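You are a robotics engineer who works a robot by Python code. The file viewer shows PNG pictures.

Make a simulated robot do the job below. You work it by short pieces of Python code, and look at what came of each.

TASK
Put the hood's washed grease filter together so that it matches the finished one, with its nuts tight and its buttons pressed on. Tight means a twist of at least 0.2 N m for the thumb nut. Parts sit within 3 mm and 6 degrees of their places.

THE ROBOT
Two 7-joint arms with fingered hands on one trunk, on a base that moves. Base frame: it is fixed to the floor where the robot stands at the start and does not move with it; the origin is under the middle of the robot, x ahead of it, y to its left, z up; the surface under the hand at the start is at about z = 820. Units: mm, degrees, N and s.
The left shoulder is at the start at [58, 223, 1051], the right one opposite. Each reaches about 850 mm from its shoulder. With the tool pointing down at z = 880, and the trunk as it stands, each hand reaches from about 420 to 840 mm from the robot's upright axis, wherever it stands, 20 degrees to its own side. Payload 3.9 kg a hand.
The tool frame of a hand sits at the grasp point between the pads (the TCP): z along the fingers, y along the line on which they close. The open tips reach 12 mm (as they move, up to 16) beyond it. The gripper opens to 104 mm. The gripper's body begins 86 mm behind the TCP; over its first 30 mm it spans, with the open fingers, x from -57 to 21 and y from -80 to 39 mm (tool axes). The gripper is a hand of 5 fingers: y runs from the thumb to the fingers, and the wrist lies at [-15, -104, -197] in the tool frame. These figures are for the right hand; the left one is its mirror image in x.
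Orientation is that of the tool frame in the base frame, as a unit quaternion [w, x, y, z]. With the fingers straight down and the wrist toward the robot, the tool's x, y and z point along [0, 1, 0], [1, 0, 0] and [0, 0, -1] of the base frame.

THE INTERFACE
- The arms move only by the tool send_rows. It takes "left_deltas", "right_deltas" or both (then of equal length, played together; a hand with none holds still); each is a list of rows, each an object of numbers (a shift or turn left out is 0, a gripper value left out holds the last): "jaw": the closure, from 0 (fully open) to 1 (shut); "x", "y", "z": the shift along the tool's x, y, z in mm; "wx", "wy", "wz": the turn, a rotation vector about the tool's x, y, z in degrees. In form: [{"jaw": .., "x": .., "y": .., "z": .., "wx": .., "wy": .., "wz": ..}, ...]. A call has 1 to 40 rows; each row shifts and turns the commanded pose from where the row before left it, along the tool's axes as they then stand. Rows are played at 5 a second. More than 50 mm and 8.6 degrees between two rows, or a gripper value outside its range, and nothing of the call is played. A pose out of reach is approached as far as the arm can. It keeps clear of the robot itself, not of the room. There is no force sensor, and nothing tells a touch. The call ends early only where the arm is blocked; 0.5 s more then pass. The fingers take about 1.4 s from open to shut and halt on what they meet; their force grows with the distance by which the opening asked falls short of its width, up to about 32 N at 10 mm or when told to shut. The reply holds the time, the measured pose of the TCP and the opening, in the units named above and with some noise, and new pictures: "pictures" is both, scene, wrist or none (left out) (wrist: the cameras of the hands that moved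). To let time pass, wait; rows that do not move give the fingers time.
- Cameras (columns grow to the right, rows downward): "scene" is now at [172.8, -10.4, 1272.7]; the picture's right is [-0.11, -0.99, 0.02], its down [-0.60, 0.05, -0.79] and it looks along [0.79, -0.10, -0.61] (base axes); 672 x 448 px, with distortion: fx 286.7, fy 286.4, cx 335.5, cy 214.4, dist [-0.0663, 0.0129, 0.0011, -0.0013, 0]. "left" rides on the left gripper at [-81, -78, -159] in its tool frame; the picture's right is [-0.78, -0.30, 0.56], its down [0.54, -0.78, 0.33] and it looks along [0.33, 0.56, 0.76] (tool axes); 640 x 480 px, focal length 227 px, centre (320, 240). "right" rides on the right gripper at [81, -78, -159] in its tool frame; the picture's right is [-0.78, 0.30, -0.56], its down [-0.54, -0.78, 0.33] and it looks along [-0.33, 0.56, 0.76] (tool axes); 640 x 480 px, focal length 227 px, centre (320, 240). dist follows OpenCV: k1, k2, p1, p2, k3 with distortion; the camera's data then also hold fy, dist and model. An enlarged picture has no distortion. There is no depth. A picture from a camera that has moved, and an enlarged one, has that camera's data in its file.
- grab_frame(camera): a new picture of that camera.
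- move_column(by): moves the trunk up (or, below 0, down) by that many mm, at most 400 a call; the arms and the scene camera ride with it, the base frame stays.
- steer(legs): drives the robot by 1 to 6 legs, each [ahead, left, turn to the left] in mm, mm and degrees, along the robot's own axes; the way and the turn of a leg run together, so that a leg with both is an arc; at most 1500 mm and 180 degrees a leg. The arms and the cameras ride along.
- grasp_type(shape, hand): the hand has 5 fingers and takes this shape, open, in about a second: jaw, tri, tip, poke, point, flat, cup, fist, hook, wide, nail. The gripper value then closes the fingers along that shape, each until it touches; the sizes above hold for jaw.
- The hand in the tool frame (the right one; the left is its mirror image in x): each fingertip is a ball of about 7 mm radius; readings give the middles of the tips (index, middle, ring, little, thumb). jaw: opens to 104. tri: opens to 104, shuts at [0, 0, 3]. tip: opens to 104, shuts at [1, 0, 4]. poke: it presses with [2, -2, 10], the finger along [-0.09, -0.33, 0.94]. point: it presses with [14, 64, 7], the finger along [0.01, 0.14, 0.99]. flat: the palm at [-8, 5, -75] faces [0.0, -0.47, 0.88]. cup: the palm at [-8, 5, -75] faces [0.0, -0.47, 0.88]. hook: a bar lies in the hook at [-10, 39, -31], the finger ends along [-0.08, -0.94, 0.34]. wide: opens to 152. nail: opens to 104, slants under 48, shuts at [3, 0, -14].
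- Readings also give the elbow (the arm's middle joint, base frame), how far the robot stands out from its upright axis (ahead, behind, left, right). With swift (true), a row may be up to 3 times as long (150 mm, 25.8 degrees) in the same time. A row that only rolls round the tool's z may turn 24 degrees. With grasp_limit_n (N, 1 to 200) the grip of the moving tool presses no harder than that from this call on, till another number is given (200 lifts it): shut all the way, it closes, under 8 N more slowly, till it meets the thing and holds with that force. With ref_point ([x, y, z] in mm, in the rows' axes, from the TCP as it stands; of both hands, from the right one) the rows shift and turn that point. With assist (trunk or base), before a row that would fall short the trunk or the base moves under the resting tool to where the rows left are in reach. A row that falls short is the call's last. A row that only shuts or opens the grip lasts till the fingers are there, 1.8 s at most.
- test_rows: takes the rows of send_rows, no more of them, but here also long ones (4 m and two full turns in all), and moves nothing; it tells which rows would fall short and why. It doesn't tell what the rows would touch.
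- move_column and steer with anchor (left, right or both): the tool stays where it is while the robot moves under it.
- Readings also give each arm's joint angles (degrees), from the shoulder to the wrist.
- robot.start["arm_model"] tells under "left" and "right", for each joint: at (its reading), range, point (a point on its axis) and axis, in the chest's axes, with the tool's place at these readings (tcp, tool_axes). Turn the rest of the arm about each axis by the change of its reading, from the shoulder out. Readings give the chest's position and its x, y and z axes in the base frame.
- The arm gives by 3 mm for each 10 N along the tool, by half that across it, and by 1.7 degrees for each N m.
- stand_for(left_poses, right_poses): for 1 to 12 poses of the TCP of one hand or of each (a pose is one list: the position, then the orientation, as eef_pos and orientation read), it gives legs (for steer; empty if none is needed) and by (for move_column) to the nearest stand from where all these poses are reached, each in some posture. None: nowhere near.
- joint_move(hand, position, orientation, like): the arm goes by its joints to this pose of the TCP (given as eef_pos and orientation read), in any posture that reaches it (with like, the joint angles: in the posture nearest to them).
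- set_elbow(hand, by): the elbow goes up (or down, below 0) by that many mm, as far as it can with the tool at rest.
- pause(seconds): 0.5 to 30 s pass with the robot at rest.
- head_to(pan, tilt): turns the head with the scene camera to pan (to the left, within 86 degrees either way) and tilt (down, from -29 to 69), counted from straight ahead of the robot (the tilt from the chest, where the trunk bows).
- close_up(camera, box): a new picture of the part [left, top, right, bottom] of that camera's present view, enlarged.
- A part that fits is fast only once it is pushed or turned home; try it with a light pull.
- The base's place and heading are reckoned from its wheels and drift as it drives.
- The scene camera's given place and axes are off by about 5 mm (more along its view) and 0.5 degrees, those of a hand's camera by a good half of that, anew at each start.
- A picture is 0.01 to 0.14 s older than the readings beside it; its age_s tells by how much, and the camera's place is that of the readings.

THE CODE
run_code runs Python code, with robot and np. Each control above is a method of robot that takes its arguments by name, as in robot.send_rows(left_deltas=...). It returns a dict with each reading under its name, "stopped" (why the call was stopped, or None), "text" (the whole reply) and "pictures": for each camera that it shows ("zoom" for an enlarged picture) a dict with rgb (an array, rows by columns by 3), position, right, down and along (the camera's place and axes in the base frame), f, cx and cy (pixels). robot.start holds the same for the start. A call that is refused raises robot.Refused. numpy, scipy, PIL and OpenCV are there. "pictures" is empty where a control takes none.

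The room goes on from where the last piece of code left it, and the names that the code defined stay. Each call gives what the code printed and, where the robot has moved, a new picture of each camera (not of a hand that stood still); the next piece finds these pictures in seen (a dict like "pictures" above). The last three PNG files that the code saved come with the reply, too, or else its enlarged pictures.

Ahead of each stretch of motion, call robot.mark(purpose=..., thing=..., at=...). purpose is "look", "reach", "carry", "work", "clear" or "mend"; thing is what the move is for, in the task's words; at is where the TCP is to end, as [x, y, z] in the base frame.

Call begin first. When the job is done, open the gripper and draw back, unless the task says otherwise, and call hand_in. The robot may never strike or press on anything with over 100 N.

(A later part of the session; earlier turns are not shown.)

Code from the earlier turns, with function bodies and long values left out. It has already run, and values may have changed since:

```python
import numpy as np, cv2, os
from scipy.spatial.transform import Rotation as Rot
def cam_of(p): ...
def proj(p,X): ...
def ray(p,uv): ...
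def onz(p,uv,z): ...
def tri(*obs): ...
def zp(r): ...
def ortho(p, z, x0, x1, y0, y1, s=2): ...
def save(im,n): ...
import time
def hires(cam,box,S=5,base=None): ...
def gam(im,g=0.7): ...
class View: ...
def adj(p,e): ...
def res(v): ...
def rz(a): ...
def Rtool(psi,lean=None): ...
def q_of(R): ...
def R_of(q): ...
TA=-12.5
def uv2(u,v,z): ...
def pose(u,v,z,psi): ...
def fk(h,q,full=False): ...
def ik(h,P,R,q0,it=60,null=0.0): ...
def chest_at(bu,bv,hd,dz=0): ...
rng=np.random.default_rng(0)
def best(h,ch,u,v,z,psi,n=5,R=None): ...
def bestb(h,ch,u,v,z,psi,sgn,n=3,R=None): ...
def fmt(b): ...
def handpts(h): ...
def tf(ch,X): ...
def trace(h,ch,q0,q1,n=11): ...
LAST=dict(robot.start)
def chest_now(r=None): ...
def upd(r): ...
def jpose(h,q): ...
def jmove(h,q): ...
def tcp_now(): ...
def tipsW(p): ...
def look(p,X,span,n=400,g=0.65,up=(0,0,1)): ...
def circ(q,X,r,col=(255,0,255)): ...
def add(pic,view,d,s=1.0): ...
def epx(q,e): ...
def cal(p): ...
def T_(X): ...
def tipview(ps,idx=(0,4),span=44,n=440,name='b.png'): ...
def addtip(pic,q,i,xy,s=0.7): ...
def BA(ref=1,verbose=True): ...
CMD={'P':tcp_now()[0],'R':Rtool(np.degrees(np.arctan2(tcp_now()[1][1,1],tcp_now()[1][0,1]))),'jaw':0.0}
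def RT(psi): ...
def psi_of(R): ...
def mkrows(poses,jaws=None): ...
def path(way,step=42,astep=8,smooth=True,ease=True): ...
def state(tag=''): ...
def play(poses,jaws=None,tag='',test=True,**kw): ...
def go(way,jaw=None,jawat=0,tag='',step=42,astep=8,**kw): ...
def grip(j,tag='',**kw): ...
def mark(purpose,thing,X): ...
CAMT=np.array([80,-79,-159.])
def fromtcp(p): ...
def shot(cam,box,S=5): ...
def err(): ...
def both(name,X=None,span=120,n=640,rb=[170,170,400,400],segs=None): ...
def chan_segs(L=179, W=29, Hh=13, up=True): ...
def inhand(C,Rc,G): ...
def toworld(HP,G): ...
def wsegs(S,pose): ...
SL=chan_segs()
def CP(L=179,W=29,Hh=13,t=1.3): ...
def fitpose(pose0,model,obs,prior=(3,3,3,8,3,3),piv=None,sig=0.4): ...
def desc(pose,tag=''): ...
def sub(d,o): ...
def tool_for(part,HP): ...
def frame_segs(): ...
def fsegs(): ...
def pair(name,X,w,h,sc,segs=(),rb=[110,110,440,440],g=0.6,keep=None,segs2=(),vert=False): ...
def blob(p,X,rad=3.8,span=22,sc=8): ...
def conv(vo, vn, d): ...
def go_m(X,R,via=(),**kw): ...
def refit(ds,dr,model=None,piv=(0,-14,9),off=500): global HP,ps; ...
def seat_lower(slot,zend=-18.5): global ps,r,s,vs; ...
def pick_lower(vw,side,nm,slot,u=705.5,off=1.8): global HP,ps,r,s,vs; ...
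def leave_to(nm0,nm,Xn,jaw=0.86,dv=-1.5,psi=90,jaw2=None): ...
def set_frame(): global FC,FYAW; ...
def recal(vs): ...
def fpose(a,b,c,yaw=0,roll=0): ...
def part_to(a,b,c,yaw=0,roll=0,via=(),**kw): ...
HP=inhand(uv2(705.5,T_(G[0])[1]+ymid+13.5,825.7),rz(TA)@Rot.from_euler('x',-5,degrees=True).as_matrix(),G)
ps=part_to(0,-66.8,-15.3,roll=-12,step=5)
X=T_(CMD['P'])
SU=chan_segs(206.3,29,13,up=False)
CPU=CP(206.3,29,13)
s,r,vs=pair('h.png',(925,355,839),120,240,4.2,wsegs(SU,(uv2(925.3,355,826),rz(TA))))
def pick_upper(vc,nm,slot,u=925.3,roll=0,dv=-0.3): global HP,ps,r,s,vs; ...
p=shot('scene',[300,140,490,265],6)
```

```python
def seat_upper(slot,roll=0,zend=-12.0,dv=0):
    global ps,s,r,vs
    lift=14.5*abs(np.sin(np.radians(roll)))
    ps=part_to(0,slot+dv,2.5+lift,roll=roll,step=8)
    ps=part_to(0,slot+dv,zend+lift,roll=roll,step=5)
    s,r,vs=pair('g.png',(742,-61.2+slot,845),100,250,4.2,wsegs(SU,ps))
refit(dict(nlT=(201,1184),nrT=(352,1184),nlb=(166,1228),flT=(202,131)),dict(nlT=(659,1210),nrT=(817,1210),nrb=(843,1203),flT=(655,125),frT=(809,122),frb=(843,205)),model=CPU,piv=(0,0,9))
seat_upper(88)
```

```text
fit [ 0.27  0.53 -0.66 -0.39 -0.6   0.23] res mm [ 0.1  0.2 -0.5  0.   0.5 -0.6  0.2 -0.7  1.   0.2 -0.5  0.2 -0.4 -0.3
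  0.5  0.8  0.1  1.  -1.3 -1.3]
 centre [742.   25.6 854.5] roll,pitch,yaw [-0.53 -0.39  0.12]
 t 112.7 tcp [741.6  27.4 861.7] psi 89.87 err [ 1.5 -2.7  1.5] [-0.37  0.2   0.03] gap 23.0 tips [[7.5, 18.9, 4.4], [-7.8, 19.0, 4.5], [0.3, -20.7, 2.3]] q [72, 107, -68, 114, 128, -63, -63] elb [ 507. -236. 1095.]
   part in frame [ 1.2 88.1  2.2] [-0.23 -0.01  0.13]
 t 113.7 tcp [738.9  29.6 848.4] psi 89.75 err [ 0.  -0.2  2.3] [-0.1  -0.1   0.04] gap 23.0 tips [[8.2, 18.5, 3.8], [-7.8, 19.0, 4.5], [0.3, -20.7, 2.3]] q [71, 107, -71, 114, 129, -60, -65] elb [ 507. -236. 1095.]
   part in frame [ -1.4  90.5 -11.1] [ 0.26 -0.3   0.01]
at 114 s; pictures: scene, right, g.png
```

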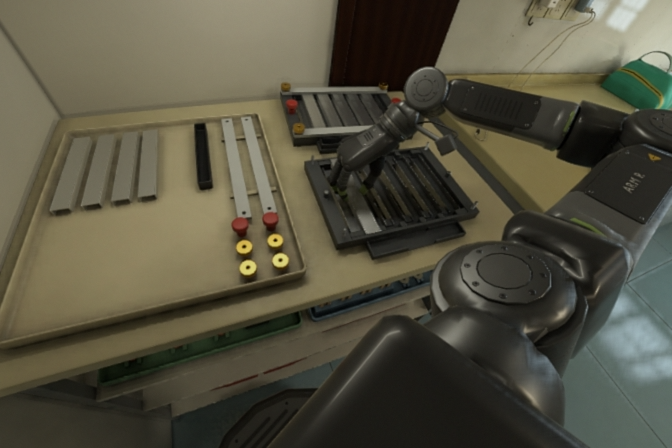

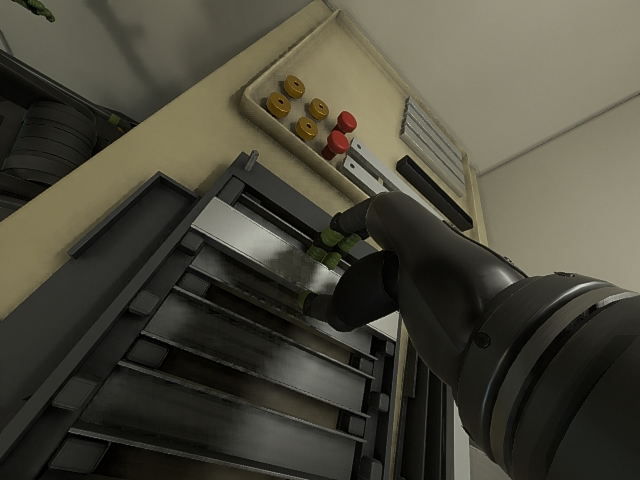

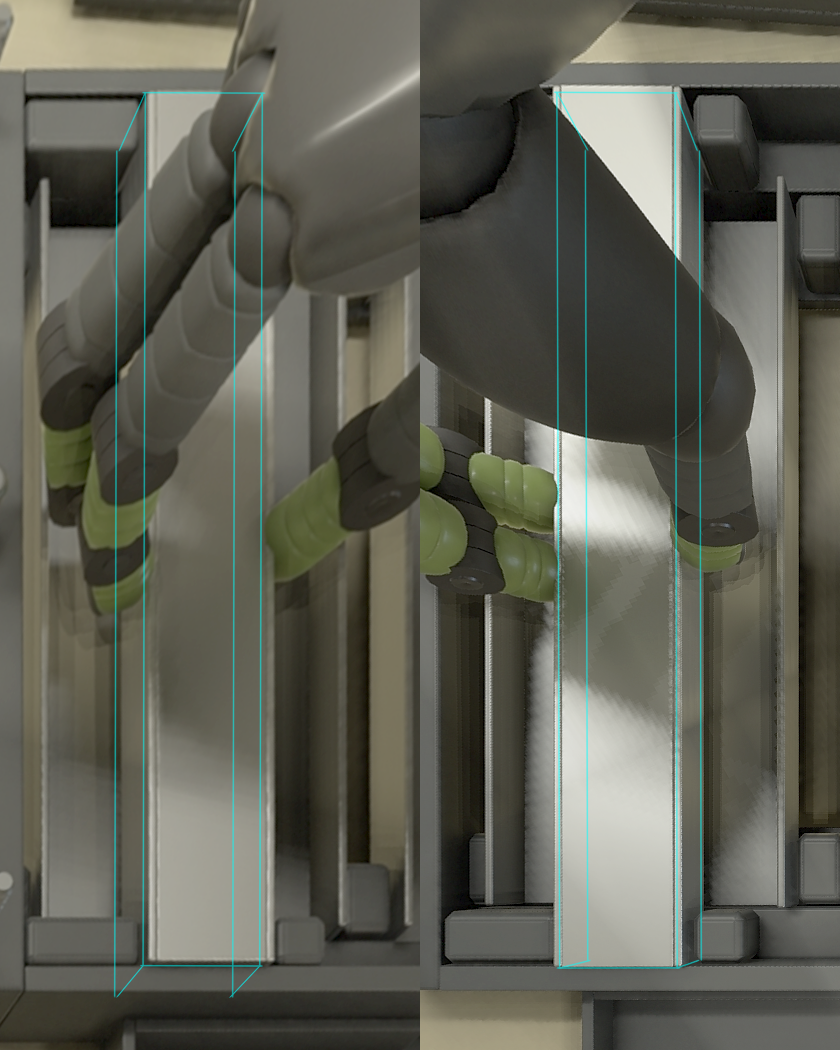

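```python
def leave_up(nm0,nm,Xn,jaw=0.665,dv=0,jaw2=None):
    X=T_(CMD['P']); mark('clear',nm0,(X[0],X[1],880))
    grip(jaw,tag='open')
    mark('reach',nm,(Xn[0],Xn[1],840))
    way=[((X[0],X[1]+dv,X[2]+18),None),((X[0]+15,X[1]+20,895),90),((Xn[0]-20,Xn[1]-40,895),90),(Xn,90)]
    go(way,step=42,jaw=jaw2,jawat=0.3)
leave_up('first upper channel (light baffle)','second upper channel (light baffle)',(925.3,403,853))
pick_upper(403.1,'second upper channel (light baffle)',44,roll=8)
```

```text
open t 115.2 tcp [738.5  30.5 847.5] psi 89.87 err [-0.3  0.6  1.4] [-0.    0.03  0.16] gap 34.3 tips [[8.0, 24.3, 4.3], [-8.5, 23.9, 4.5], [-1.3, -25.7, 3.2]] q [71, 107, -71, 114, 129, -60, -65] elb [ 507. -236. 1095.]
 t 119.2 tcp [926.3 401.9 853.4] psi 89.76 err [ 1.  -1.1  0.4] [-0.23 -0.02 -0.24] gap 33.3 tips [[8.0, 24.3, 4.3], [-8.5, 23.9, 4.5], [-0.2, -25.1, 3.3]] q [86, 30, -61, 58, 91, -74, -40] elb [740.  82. 994.]
 t 120.0 tcp [924.7 401.7 839.4] psi 89.76 err [ 0.4 -2.2  0.5] [-0.11 -0.01 -0.49] gap 34.1 tips [[8.0, 24.3, 4.3], [-8.5, 23.9, 4.5], [-0.2, -25.1, 3.3]] q [85, 30, -60, 58, 91, -72, -40] elb [736.  80. 986.]
 t 121.1 tcp [924.8 402.4 840.3] psi 89.76 err [ 0.5 -1.5  1.4] [-0.34 -0.04 -0.49] gap 24.3 tips [[8.5, 19.0, 4.0], [-8.7, 19.8, 4.5], [-0.2, -19.8, 3.1]] q [85, 30, -61, 58, 91, -72, -40] elb [738.  80. 985.]
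 t 125.2 tcp [741.3 -18.8 869. ] psi 89.46 err [ 0.5 -1.   1.4] [ 0.03  0.42 -0.22] gap 25.1 tips [[8.1, 19.4, 3.6], [-8.5, 20.5, 2.8], [-0.2, -19.8, 3.1]] q [67, 114, -70, 107, 146, -65, -84] elb [ 479. -241. 1120.]
 centre [741.7 -17.  854.8] roll,pitch,yaw [ 8.03  0.4  -0.27]
at 125 s; pictures: scene, right, f.png
```

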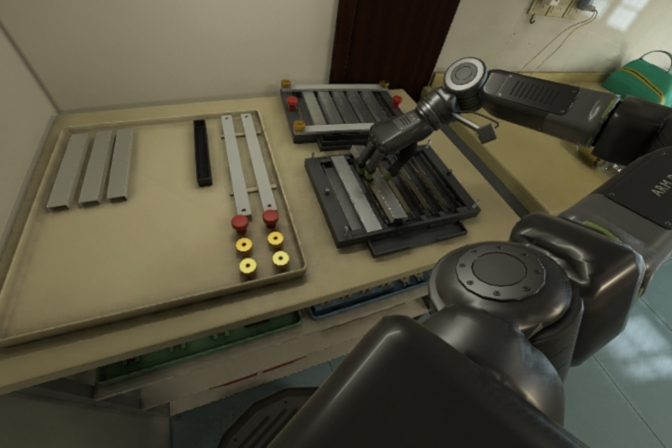

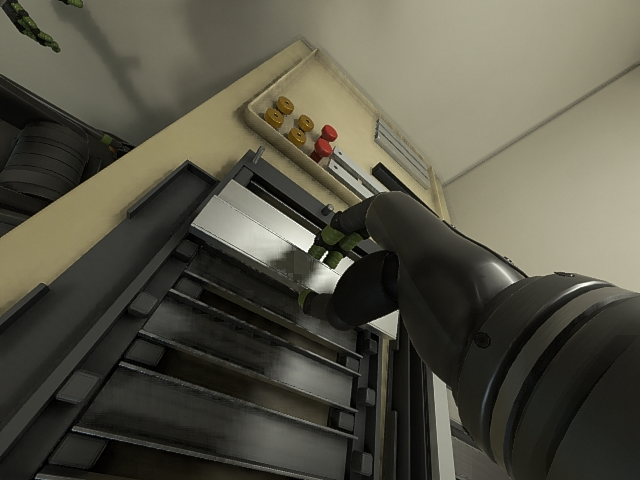

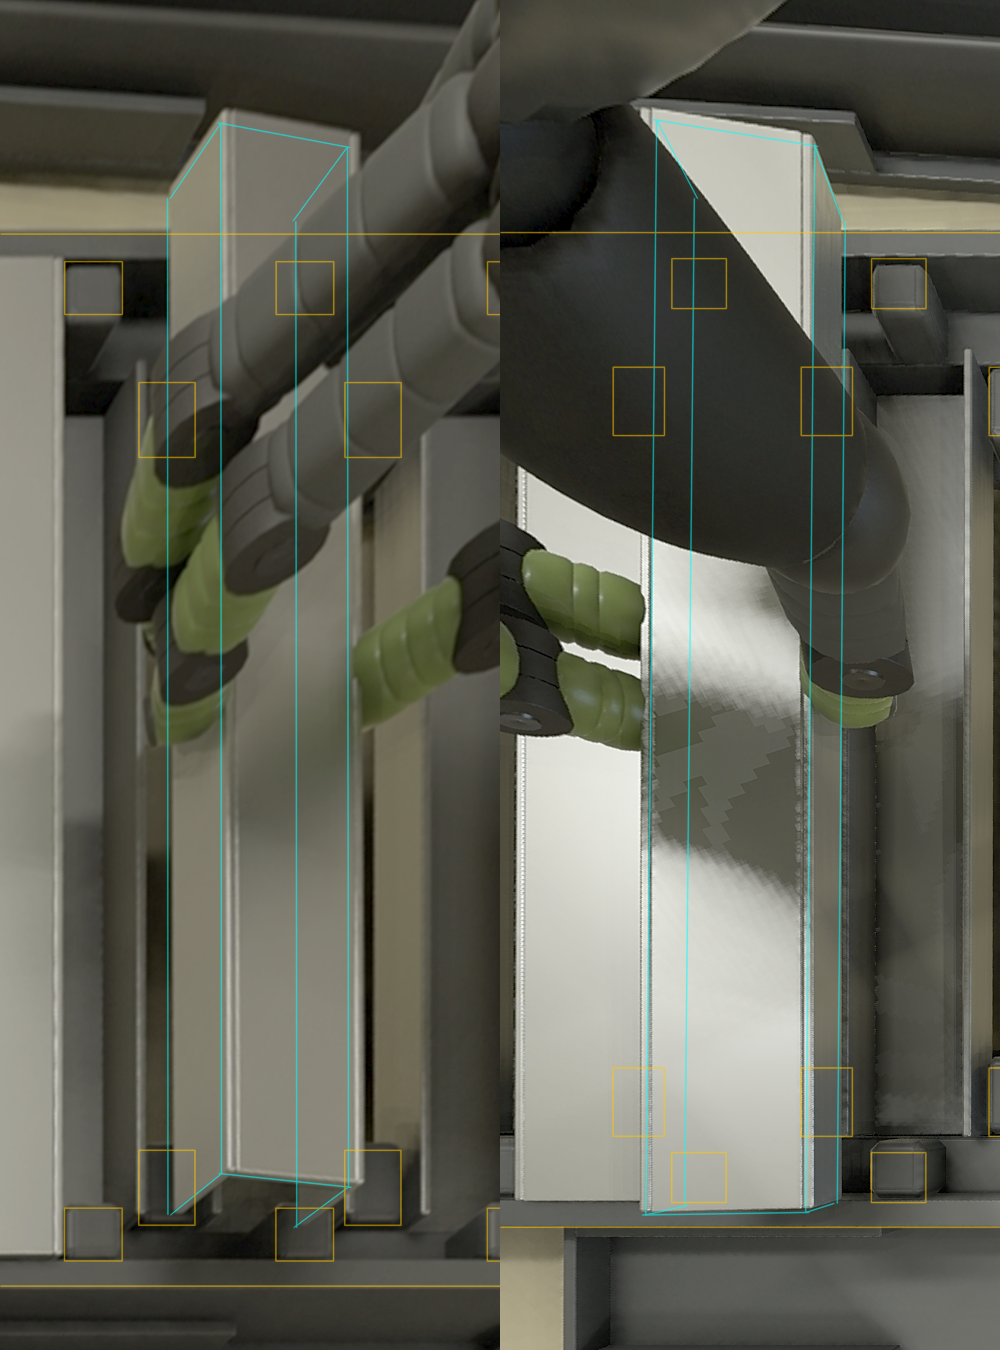

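```python
CPU=CP(207,29.8,13); SU=chan_segs(207,29.8,13,up=False)
refit(dict(nlT=(226,1169),nrT=(364,1182),nlb=(173,1213),flT=(223,109),frT=(360,133),flb=(170,187)),dict(nlT=(641,1211),nrT=(813,1208),nrb=(841,1199),flT=(642,107),frT=(811,134),frb=(843,210)),model=CPU,piv=(0,0,9))
seat_upper(44,roll=8,zend=-11.5,dv=0.6)
```

```text
fit [ 0.57 -0.39  1.27 -0.36 -0.08  0.33] res mm [-0.2  0.  -0.4  0.   0.3 -0.5 -0.6  0.1 -0.6  0.1 -0.1 -0.3  0.1  0.7
  0.1  0.6  0.2  0.6  0.5 -0.3  0.8 -0.5  0.  -0.4]
 centre [742.3 -17.6 856. ] roll,pitch,yaw [7.68 0.3  0.06]
 t 125.9 tcp [739.4 -17.4 862.8] psi 89.5 err [-0.5 -0.6  2.4] [-0.35  0.13 -0.17] gap 25.1 tips [[8.1, 19.4, 3.6], [-8.5, 20.5, 2.8], [-0.2, -19.8, 3.1]] q [67, 114, -72, 108, 145, -64, -84] elb [ 475. -241. 1118.]
   part in frame [-0.9 44.9  5.4] [ 7.62 -0.28  0.08]
 t 127.0 tcp [740.6 -18.6 847.4] psi 89.49 err [-0.2 -1.3  1.9] [-0.04 -0.09 -0.11] gap 25.2 tips [[8.1, 19.4, 3.6], [-8.5, 20.5, 2.8], [-0.2, -19.8, 3.1]] q [68, 113, -74, 107, 146, -62, -87] elb [ 482. -239. 1113.]
   part in frame [ 0.3 43.9 -9.9] [ 8.3  -0.21  0.08]
at 127 s; pictures: scene, right, g.png
```

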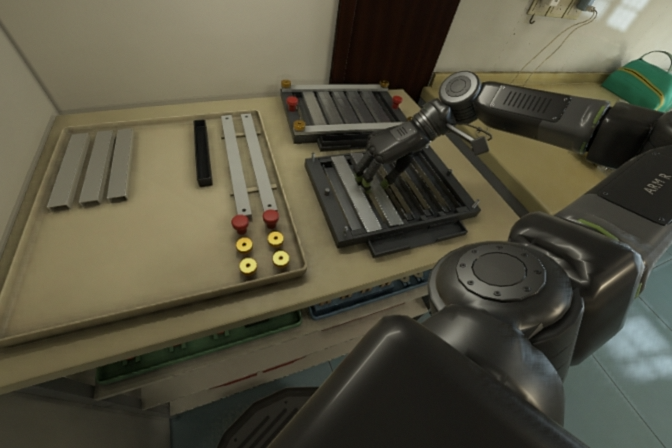

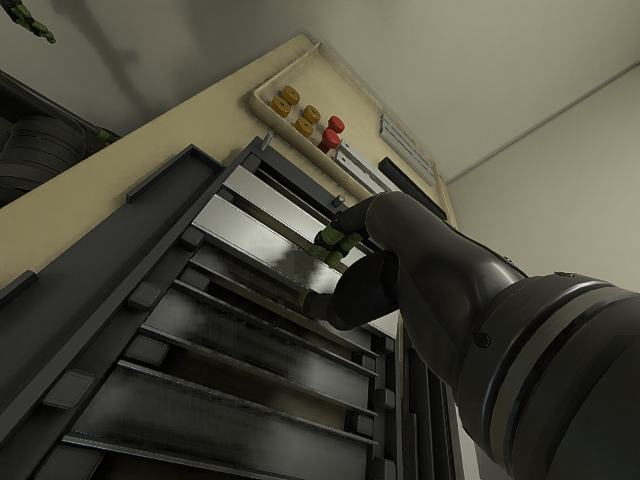

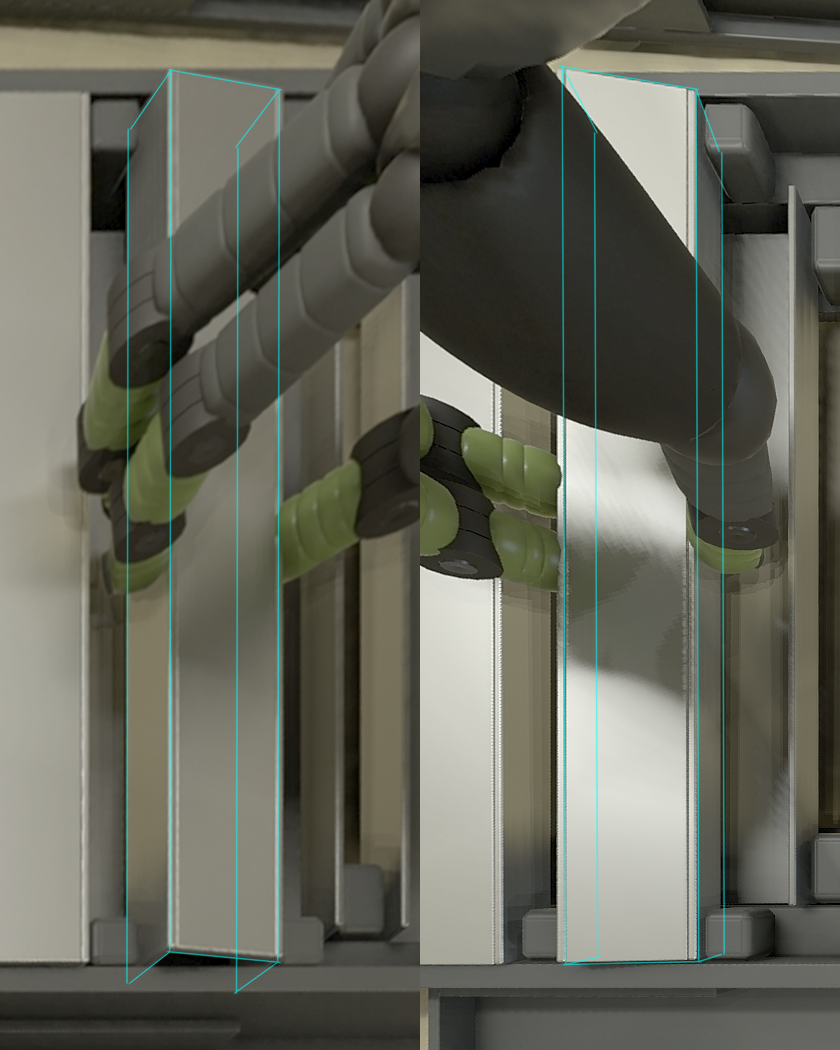

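```python
leave_up('second upper channel (light baffle)','third upper channel (light baffle)',(923,451,853),jaw=0.672,dv=-1.5)
pick_upper(451.2,'third upper channel (light baffle)',0,u=923,roll=7,dv=0.2)
```

```text
open t 128.3 tcp [739.4 -19.3 847.8] psi 89.48 err [-1.4 -2.1  2.3] [ 0.06  0.04 -0.1 ] gap 32.7 tips [[8.5, 24.4, 3.6], [-10.4, 22.9, 2.9], [-0.1, -23.8, 3.6]] q [68, 113, -75, 107, 146, -62, -87] elb [ 482. -239. 1113.]
 t 133.1 tcp [925.3 449.  854.6] psi 89.98 err [ 2.3 -2.   1.6] [ 0.    0.   -0.02] gap 33.8 tips [[8.5, 24.4, 3.6], [-8.2, 24.2, 3.5], [0.2, -25.9, 3.5]] q [87, 21, -56, 49, 85, -75, -41] elb [734. 133. 995.]
 t 134.0 tcp [923.2 453.2 849.4] psi 90.1 err [ 2.5 -0.2 11.7] [ 0.97 -0.47  0.08] gap 33.8 tips [[8.5, 24.4, 3.6], [-9.1, 19.6, 1.0], [0.2, -25.9, 3.5]] q [86, 21, -55, 49, 85, -73, -42] elb [733. 133. 986.]
 t 135.1 tcp [923.2 454.6 848.6] psi 90.1 err [ 2.5  1.2 10.9] [ 0.97 -0.47  0.08] gap 23.3 tips [[8.7, 18.6, 4.2], [-8.5, 18.2, 1.8], [0.4, -14.3, 1.3]] q [86, 21, -55, 49, 85, -73, -42] elb [733. 132. 989.]
Traceback (most recent call last):
  File "code57", line 3, in <module>
    pick_upper(451.2,'third upper channel (light baffle)',0,u=923,roll=7,dv=0.2)
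    ~~~~~~~~~~^^^^^^^^^^^^^^^^^^^^^^^^^^^^^^^^^^^^^^^^^^^^^^^^^^^^^^^^^^^^^^^^^^
  File "code53", line 7, in pick_upper
    assert 24<LAST['right_finger_gap']<33
           ^^^^^^^^^^^^^^^^^^^^^^^^^^^^^^
AssertionError
at 135 s; pictures: scene, right
```

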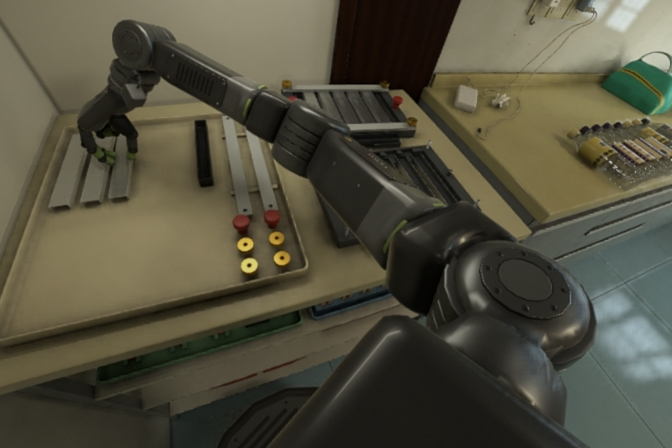

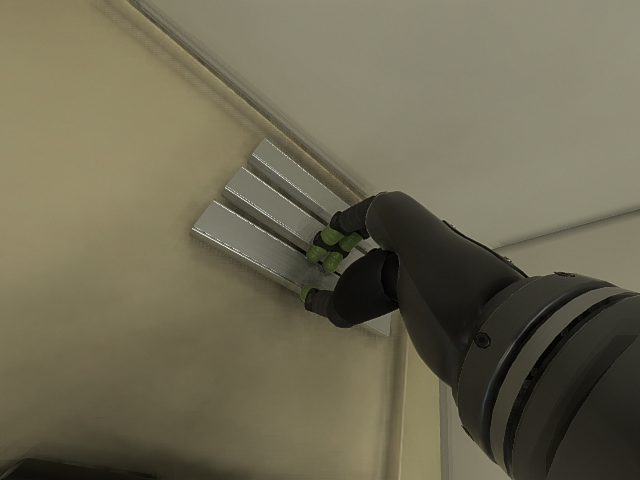

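```python
mark('mend','third upper channel (light baffle)',(923,449.5,853))
X=T_(CMD['P']); go([((X[0],X[1]-3,853),None)],step=8,jaw=0.675,jawat=0.4)
s,r,vs=pair('h.png',(925,475,839),130,240,4.2,np.concatenate([wsegs(SU,(uv2(925.3,k,826),rz(TA))) for k in (451.2,499.2)]))
```

```text
t 136.0 tcp [923.1 448.6 854. ] psi 89.87 err [ 2.4 -1.7  1. ] [ 0.    0.   -0.15] gap 34.3 tips [[9.0, 24.0, 4.0], [-9.0, 25.1, 3.6], [0.5, -23.7, 2.6]] q [86, 22, -55, 51, 84, -75, -40] elb [735. 130. 989.]
at 136 s; pictures: scene, right, h.png
```

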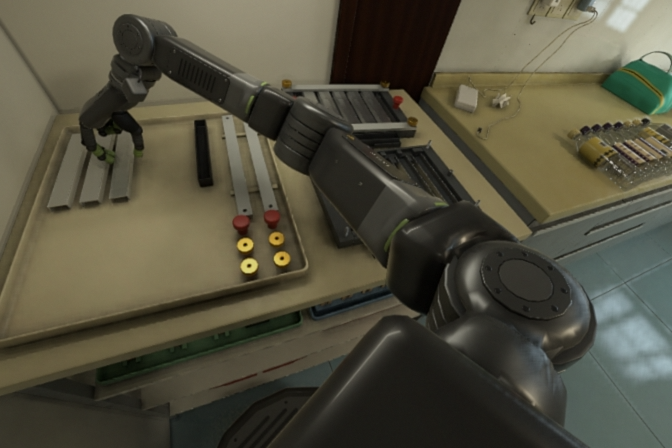

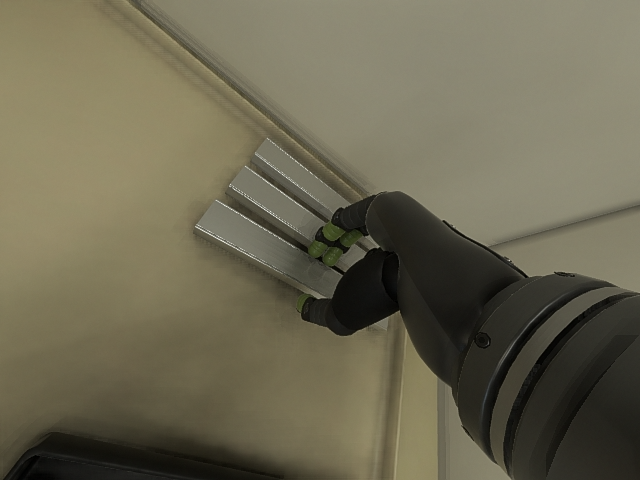

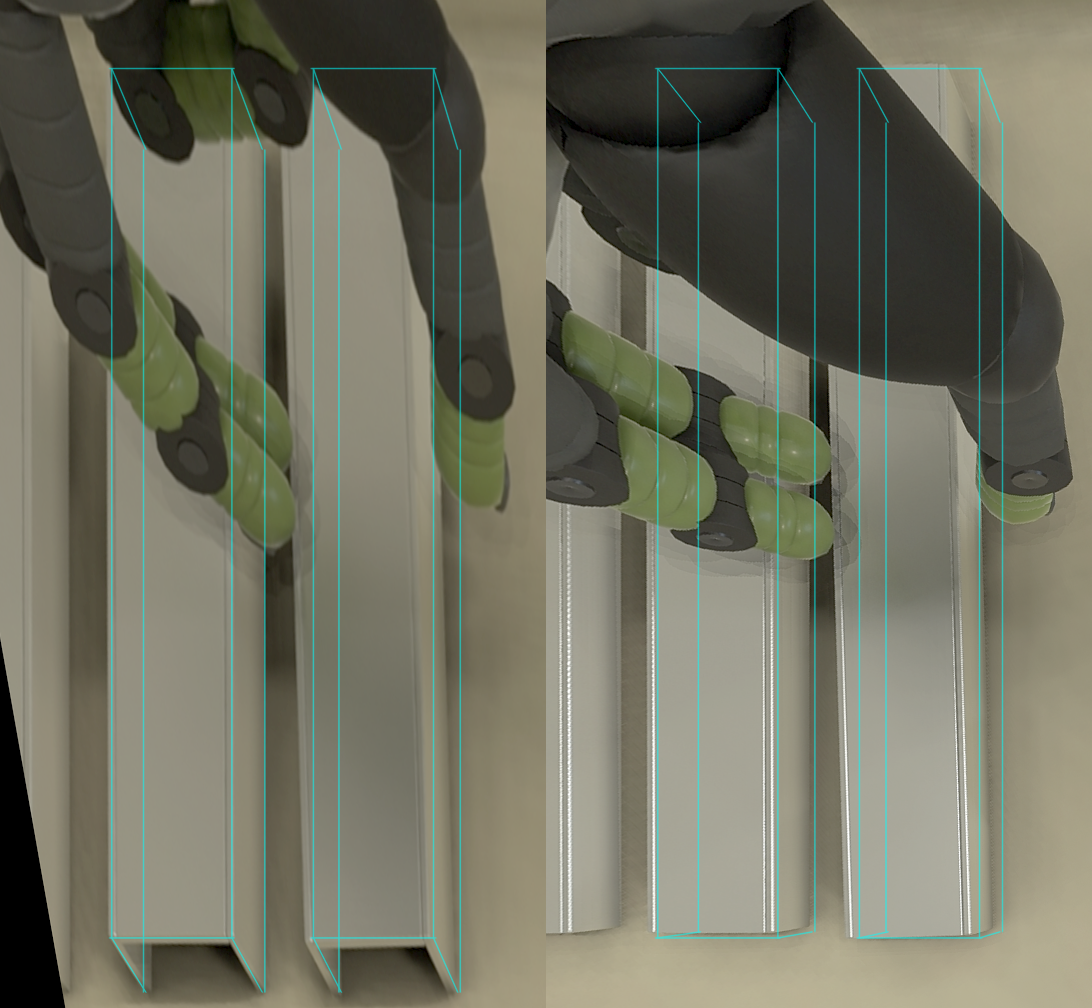

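```python
e=np.array([1.5,-1.3,1.0])
go([(np.array((923,453.0,848.5))-e,None),(np.array((923,452.3,846.0))-e,None),(np.array((923,446.5,844))-e,None),(np.array((923,443.5,839.3))-e,None)],step=3.5)
s,r,vs=pair('h.png',(925,465,839),130,240,3.5)
```

```text
t 137.8 tcp [922.8 442.7 840.9] psi 89.87 err [ 1.3 -2.1  2.6] [ 0.11  0.01 -0.15] gap 34.8 tips [[9.0, 24.0, 4.0], [-8.9, 23.8, 3.8], [-0.1, -25.0, 2.4]] q [85, 22, -55, 51, 84, -74, -41] elb [732. 122. 980.]
at 138 s; pictures: scene, right, h.png
```

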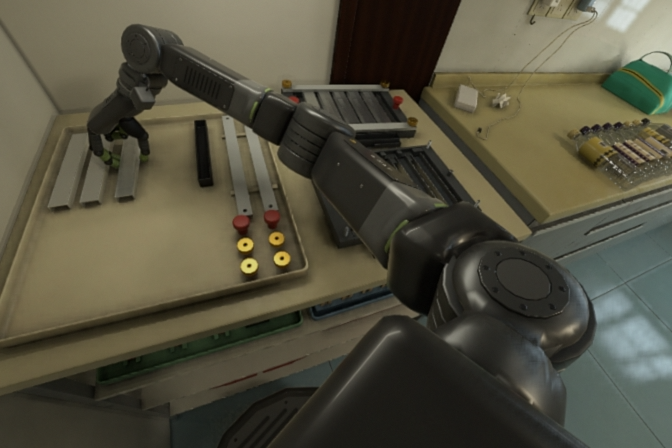

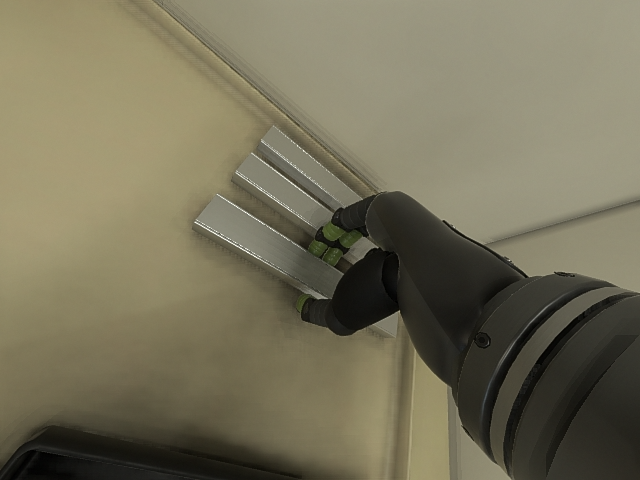

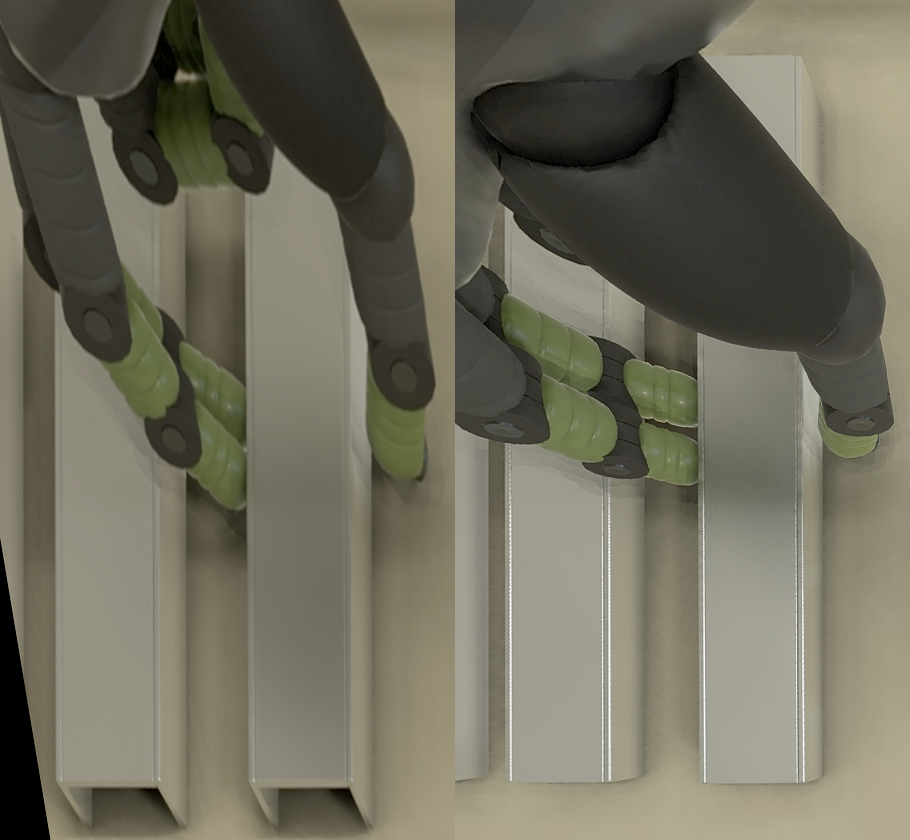

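```python
def take_upper(nm,slot,roll,force=16):
    global HP,ps,s,r,vs
    grip(1.0,grasp_limit_n=force)
    G=tcp_now(); tp=np.array(LAST['right_fingertips']); ymid=((tp[0,1]+tp[1,1])/2+tp[4,1])/2
    assert 37<(tp[0,1]+tp[1,1])/2-tp[4,1]<46 and T_(G[0])[2]<843
    HP=inhand(uv2(925.6,T_(G[0])[1]+ymid,826.3),rz(TA),G)
    X,R=tool_for(fpose(0,slot,10,0,roll),HP); X0=T_(CMD['P'])
    mark('carry',nm,X-[0,0,21])
    go([((X0[0],X0[1],X0[2]+16),None),((X0[0]-8,X0[1]-20,897),None),((X[0]+8,X[1]+60,897),R),(X+[0,1.2,-1.5],R)],step=42)
    ps=toworld(HP,tcp_now()); desc(ps)
    s,r,vs=pair('f.png',(745,-61.2+slot,860),100,270,5,wsegs(SU,ps),segs2=fsegs())
take_upper('third upper channel (light baffle)',0,7)
```

```text
t 138.7 tcp [923.2 443.2 839.7] psi 89.87 err [ 1.7 -1.6  1.4] [-0.13  0.1  -0.15] gap 28.5 tips [[8.7, 18.9, 3.2], [-8.2, 18.9, 3.3], [0.2, -21.0, 2.2]] q [85, 22, -55, 51, 84, -74, -41] elb [732. 126. 984.]
 t 143.3 tcp [738.5 -62.9 868.3] psi 89.48 err [-0.4 -2.4  2. ] [-0.1   0.19 -0.35] gap 26.2 tips [[8.7, 18.9, 3.2], [-9.1, 19.1, 4.0], [0.0, -19.8, 2.1]] q [63, 118, -70, 102, 149, -69, -91] elb [ 465. -236. 1135.]
 centre [740.9 -62.4 854.9] roll,pitch,yaw [ 6.9   0.17 -0.37]
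at 143 s; pictures: scene, right, f.png
```

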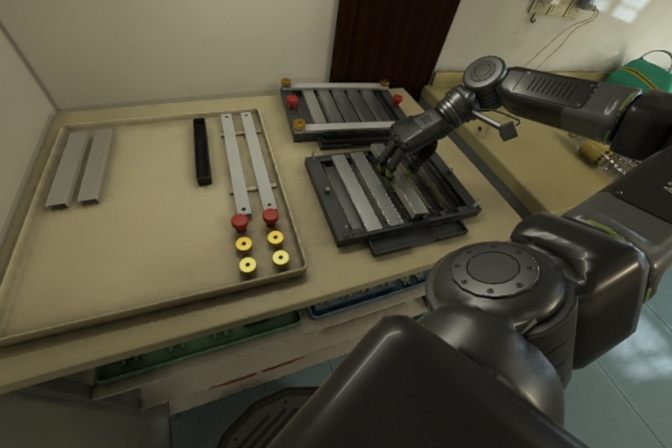

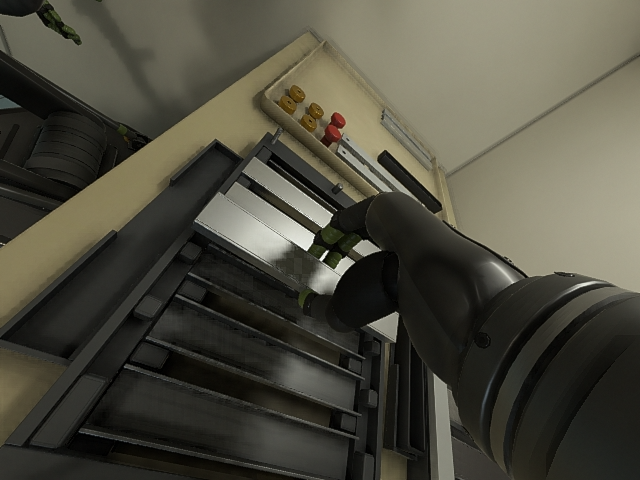

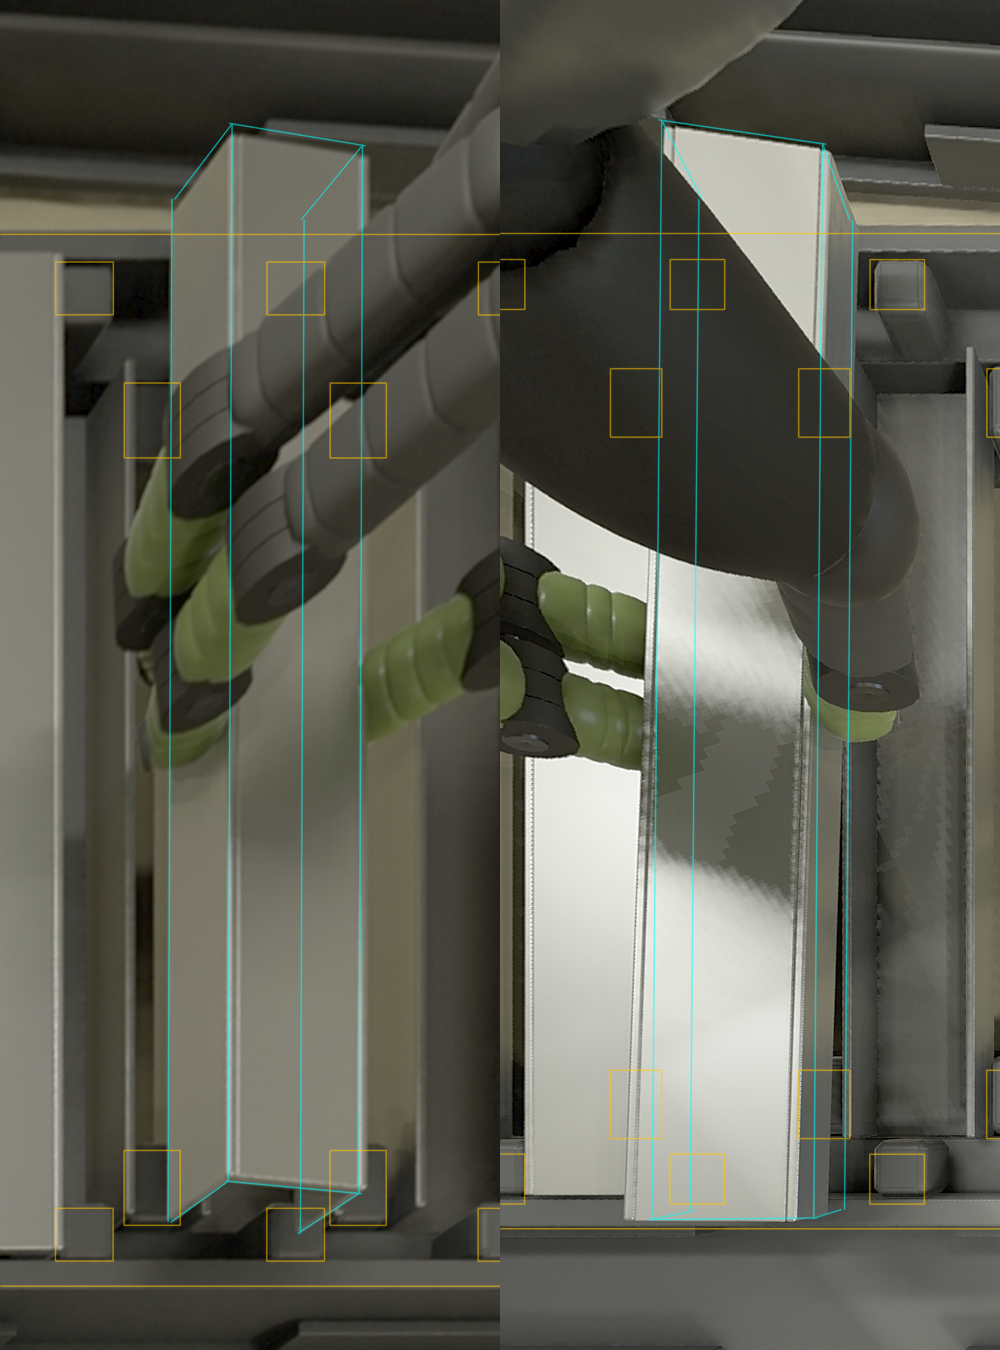

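```python
print('U2 near right top',T_(tri((vs[0].p,vs[0].uv(63,1249)),(vs[1].p,vs[1].uv(540-500,1195)))[0])) if False else None
refit(dict(nlT=(226,1173),nrT=(367,1186),nlb=(169,1219),flT=(233,135),frT=(370,157)),dict(nlT=(624,1219),nrT=(797,1220),nrb=(826,1213),flT=(663,126),frT=(828,151),frb=(857,226)),model=CPU,piv=(0,0,9))
seat_upper(0,roll=7,zend=-11.5,dv=0.6)
def placed(slots,S=None,z=-12.3): return np.concatenate([wsegs(SU if S is None else S,fpose(0,k,z)) for k in slots])
top=np.array([[(-103.5,14.9,13),(103.5,14.9,13)],[(-103.5,-14.9,13),(103.5,-14.9,13)],[(-103.5,14.9,13),(-103.5,-14.9,13)],[(103.5,14.9,13),(103.5,-14.9,13)]],float)
_=pair('i.png',(742,0,845),130,240,4,placed((88,44),top))
```

```text
fit [-0.62  0.68  1.14 -0.8   0.92 -0.86] res mm [ 0.  -0.  -0.3  0.1  0.  -0.7 -0.7 -1.1 -0.6 -1.1  0.2  0.8 -0.1  0.8
  0.2  0.6  0.4  0.1  0.5 -0.1  0.1  0.1]
 centre [740.2 -62.  856.1] roll,pitch,yaw [ 6.1   1.14 -1.18]
 t 144.1 tcp [739.4 -59.7 861.4] psi 90.94 err [-0.4 -0.3  2.6] [-0.08  0.27 -0.13] gap 26.2 tips [[8.7, 18.9, 3.2], [-9.1, 19.1, 4.0], [0.0, -19.8, 2.1]] q [64, 117, -72, 102, 150, -68, -94] elb [ 469. -237. 1129.]
   part in frame [-0.   2.7  4.9] [7.02 0.09 0.21]
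 t 145.2 tcp [740.1 -61.3 846.8] psi 90.94 err [0.3 0.2 2.6] [0.05 0.35 0.09] gap 26.2 tips [[8.7, 18.9, 3.2], [-9.1, 19.1, 4.0], [0.0, -19.8, 2.1]] q [64, 116, -75, 101, 150, -67, -96] elb [ 472. -241. 1127.]
   part in frame [ 0.6  1.1 -9.7] [7.13 0.1  0.21]
at 145 s; pictures: scene, right, g.png, i.png
```

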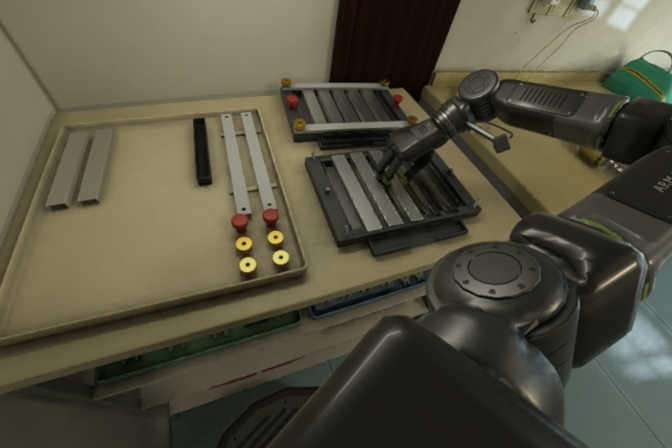

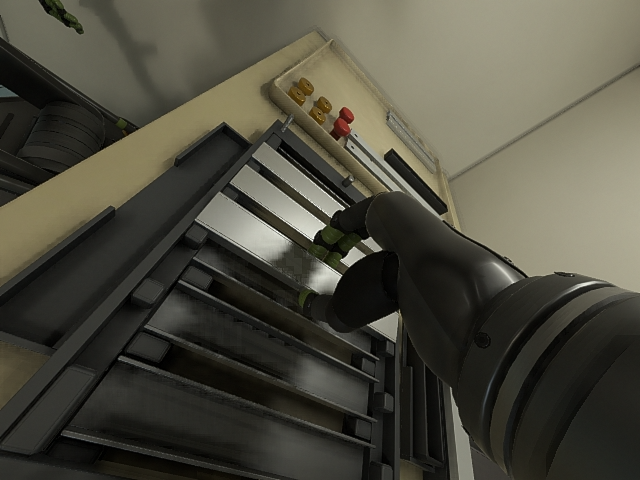

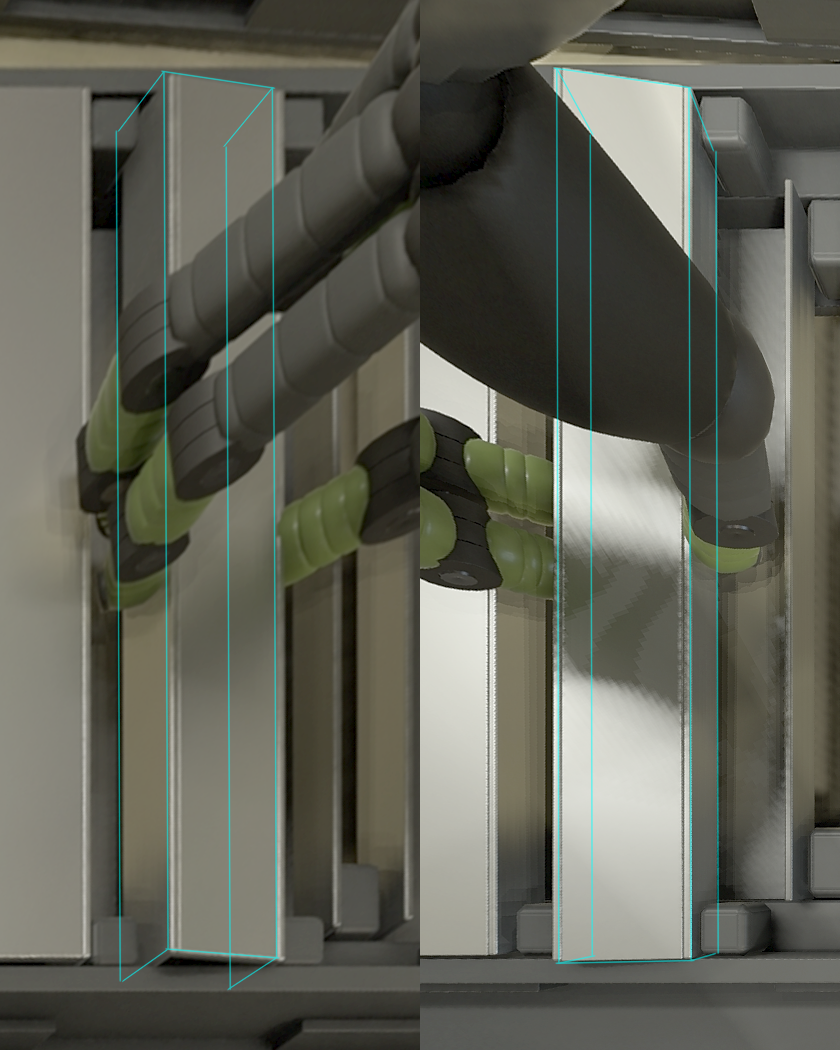

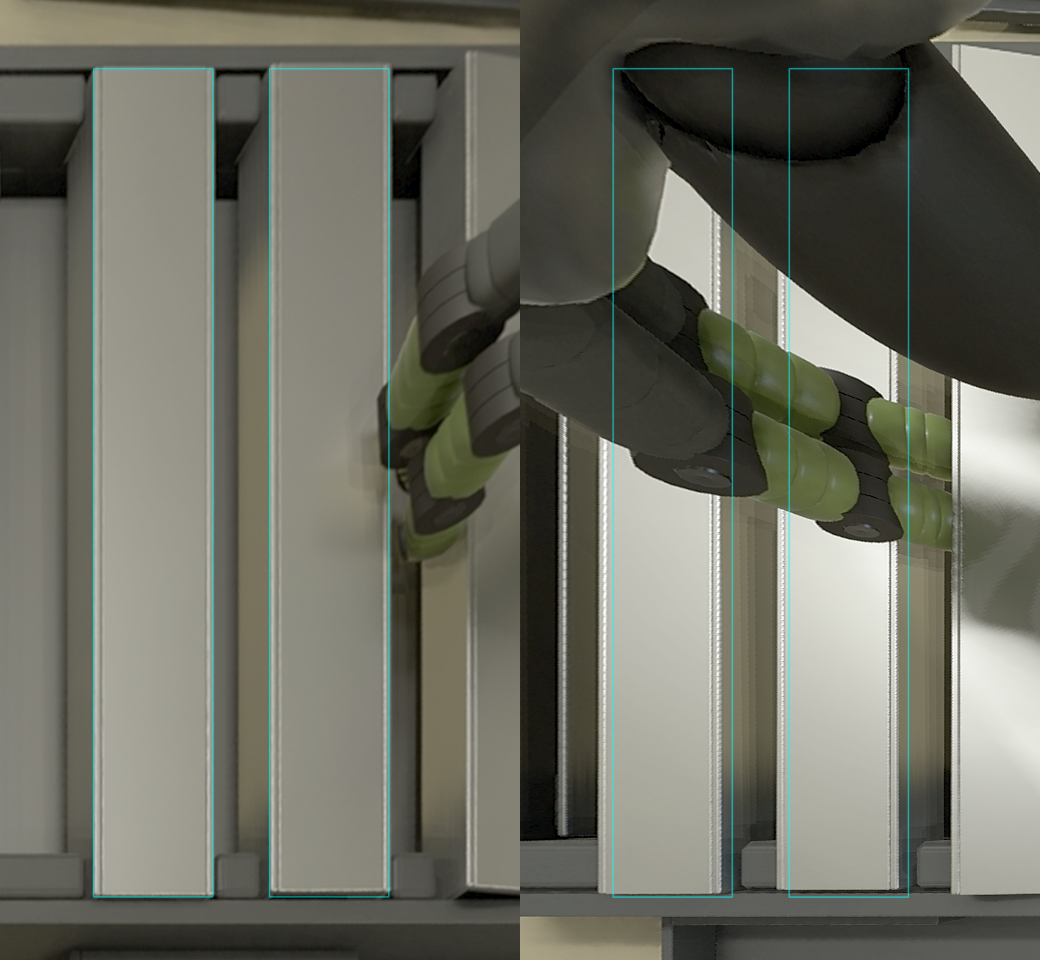

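```python
def camdiff():
    g=robot.grab_frame(camera='right')['pictures']['right']; q=fromtcp(dict(tcp=tcp_now()))
    Rg=np.array([g['right'],g['down'],g['along']]).T; Rq=np.array([q['right'],q['down'],q['along']]).T
    dR=Rg@Rq.T; Pg=np.asarray(g['position'])-dR@tcp_now()[1]@CAMT
    print('given cam -> tcp minus reading',T_(Pg-tcp_now()[0]).round(1),'rot',T_(np.degrees(Rot.from_matrix(dR).as_rotvec())).round(2))
camdiff()
c=chest_now(); p_,r_=fk('right',LAST['right_joint angles']); print('fk - reading',T_(c[1]@p_+c[0]-tcp_now()[0]).round(1),LAST['chest position'])
print(robot.test_rows(right_deltas=[dict(z=0)])['text'])
print((tcp_now()[0]+np.array(LAST['right_fingertips'])@tcp_now()[1].T).round(1)); print((CMD['P']+np.array(LAST['right_fingertips'])@CMD['R'].T).round(1))
```

```text
given cam -> tcp minus reading [-0.7 -1.4  0.4] rot [-0.09 -0.23 -0.1 ]
fk - reading [-3.1 -2.4  1.2] [321.2, 185.3, 1053.5]
every row is in reach
right fingertips at the last pose, as now bent (base frame): [[703.0, -200.0, 845.0], [721.0, -204.0, 845.0], [729.0, -238.0, 911.0], [740.0, -244.0, 916.0], [704.0, -240.0, 841.0]]
[[ 704.7 -199.5  846.1]
 [ 722.2 -202.8  845.6]
 [ 730.2 -237.4  911.6]
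 [ 741.1 -241.9  916.9]
 [ 705.5 -238.9  842. ]]
[[ 704.4 -199.6  843.4]
 [ 721.9 -202.9  843. ]
 [ 729.5 -237.4  909.2]
 [ 740.4 -241.9  914.6]
 [ 705.2 -239.1  839.5]]
at 145 s; pictures: scene
```

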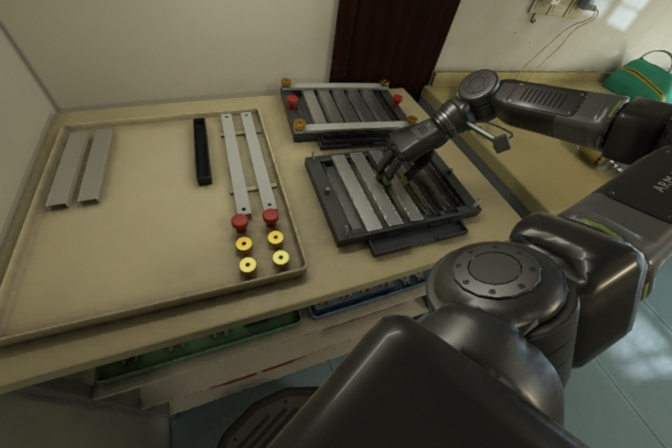

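```python
def sync(n=8):
    tp=np.array(LAST['right_fingertips']); A=[];B=[]
    for i in range(n):
        d=rng.uniform(-1,1,3); d*= (1200 if i>1 else 20)/np.linalg.norm(d)
        if i%2: d=-dl
        dl=d
        t=robot.test_rows(right_deltas=[dict(x=float(d[0]),y=float(d[1]),z=float(d[2]))])
        A.append(tp+d); B.append(np.array(t['right fingertips at the last pose, as now bent (base frame)']))
    A=np.vstack(A);B=np.vstack(B); a=A.mean(0);b=B.mean(0)
    U,_,Vt=np.linalg.svd((B-b).T@(A-a)); R=U@np.diag([1,1,np.linalg.det(U@Vt)])@Vt; P=b-R@a
    print('sync: true cmd - mine',T_(P-CMD['P']).round(2),T_(np.degrees(Rot.from_matrix(R@CMD['R'].T).as_rotvec())).round(2),'rms',np.sqrt(np.mean((A@R.T+P-B)**2)).round(2))
    return P,R
t=time.time(); P,R=sync(); P2,R2=sync(); print(time.time()-t)
```

```text
sync: true cmd - mine [-0.49 -1.33  1.85] [-0.12  0.2  -0.16] rms 0.35
sync: true cmd - mine [-0.57 -1.33  1.9 ] [-0.12  0.2  -0.16] rms 0.34
10.006969213485718
at 145 s; pictures: scene
```

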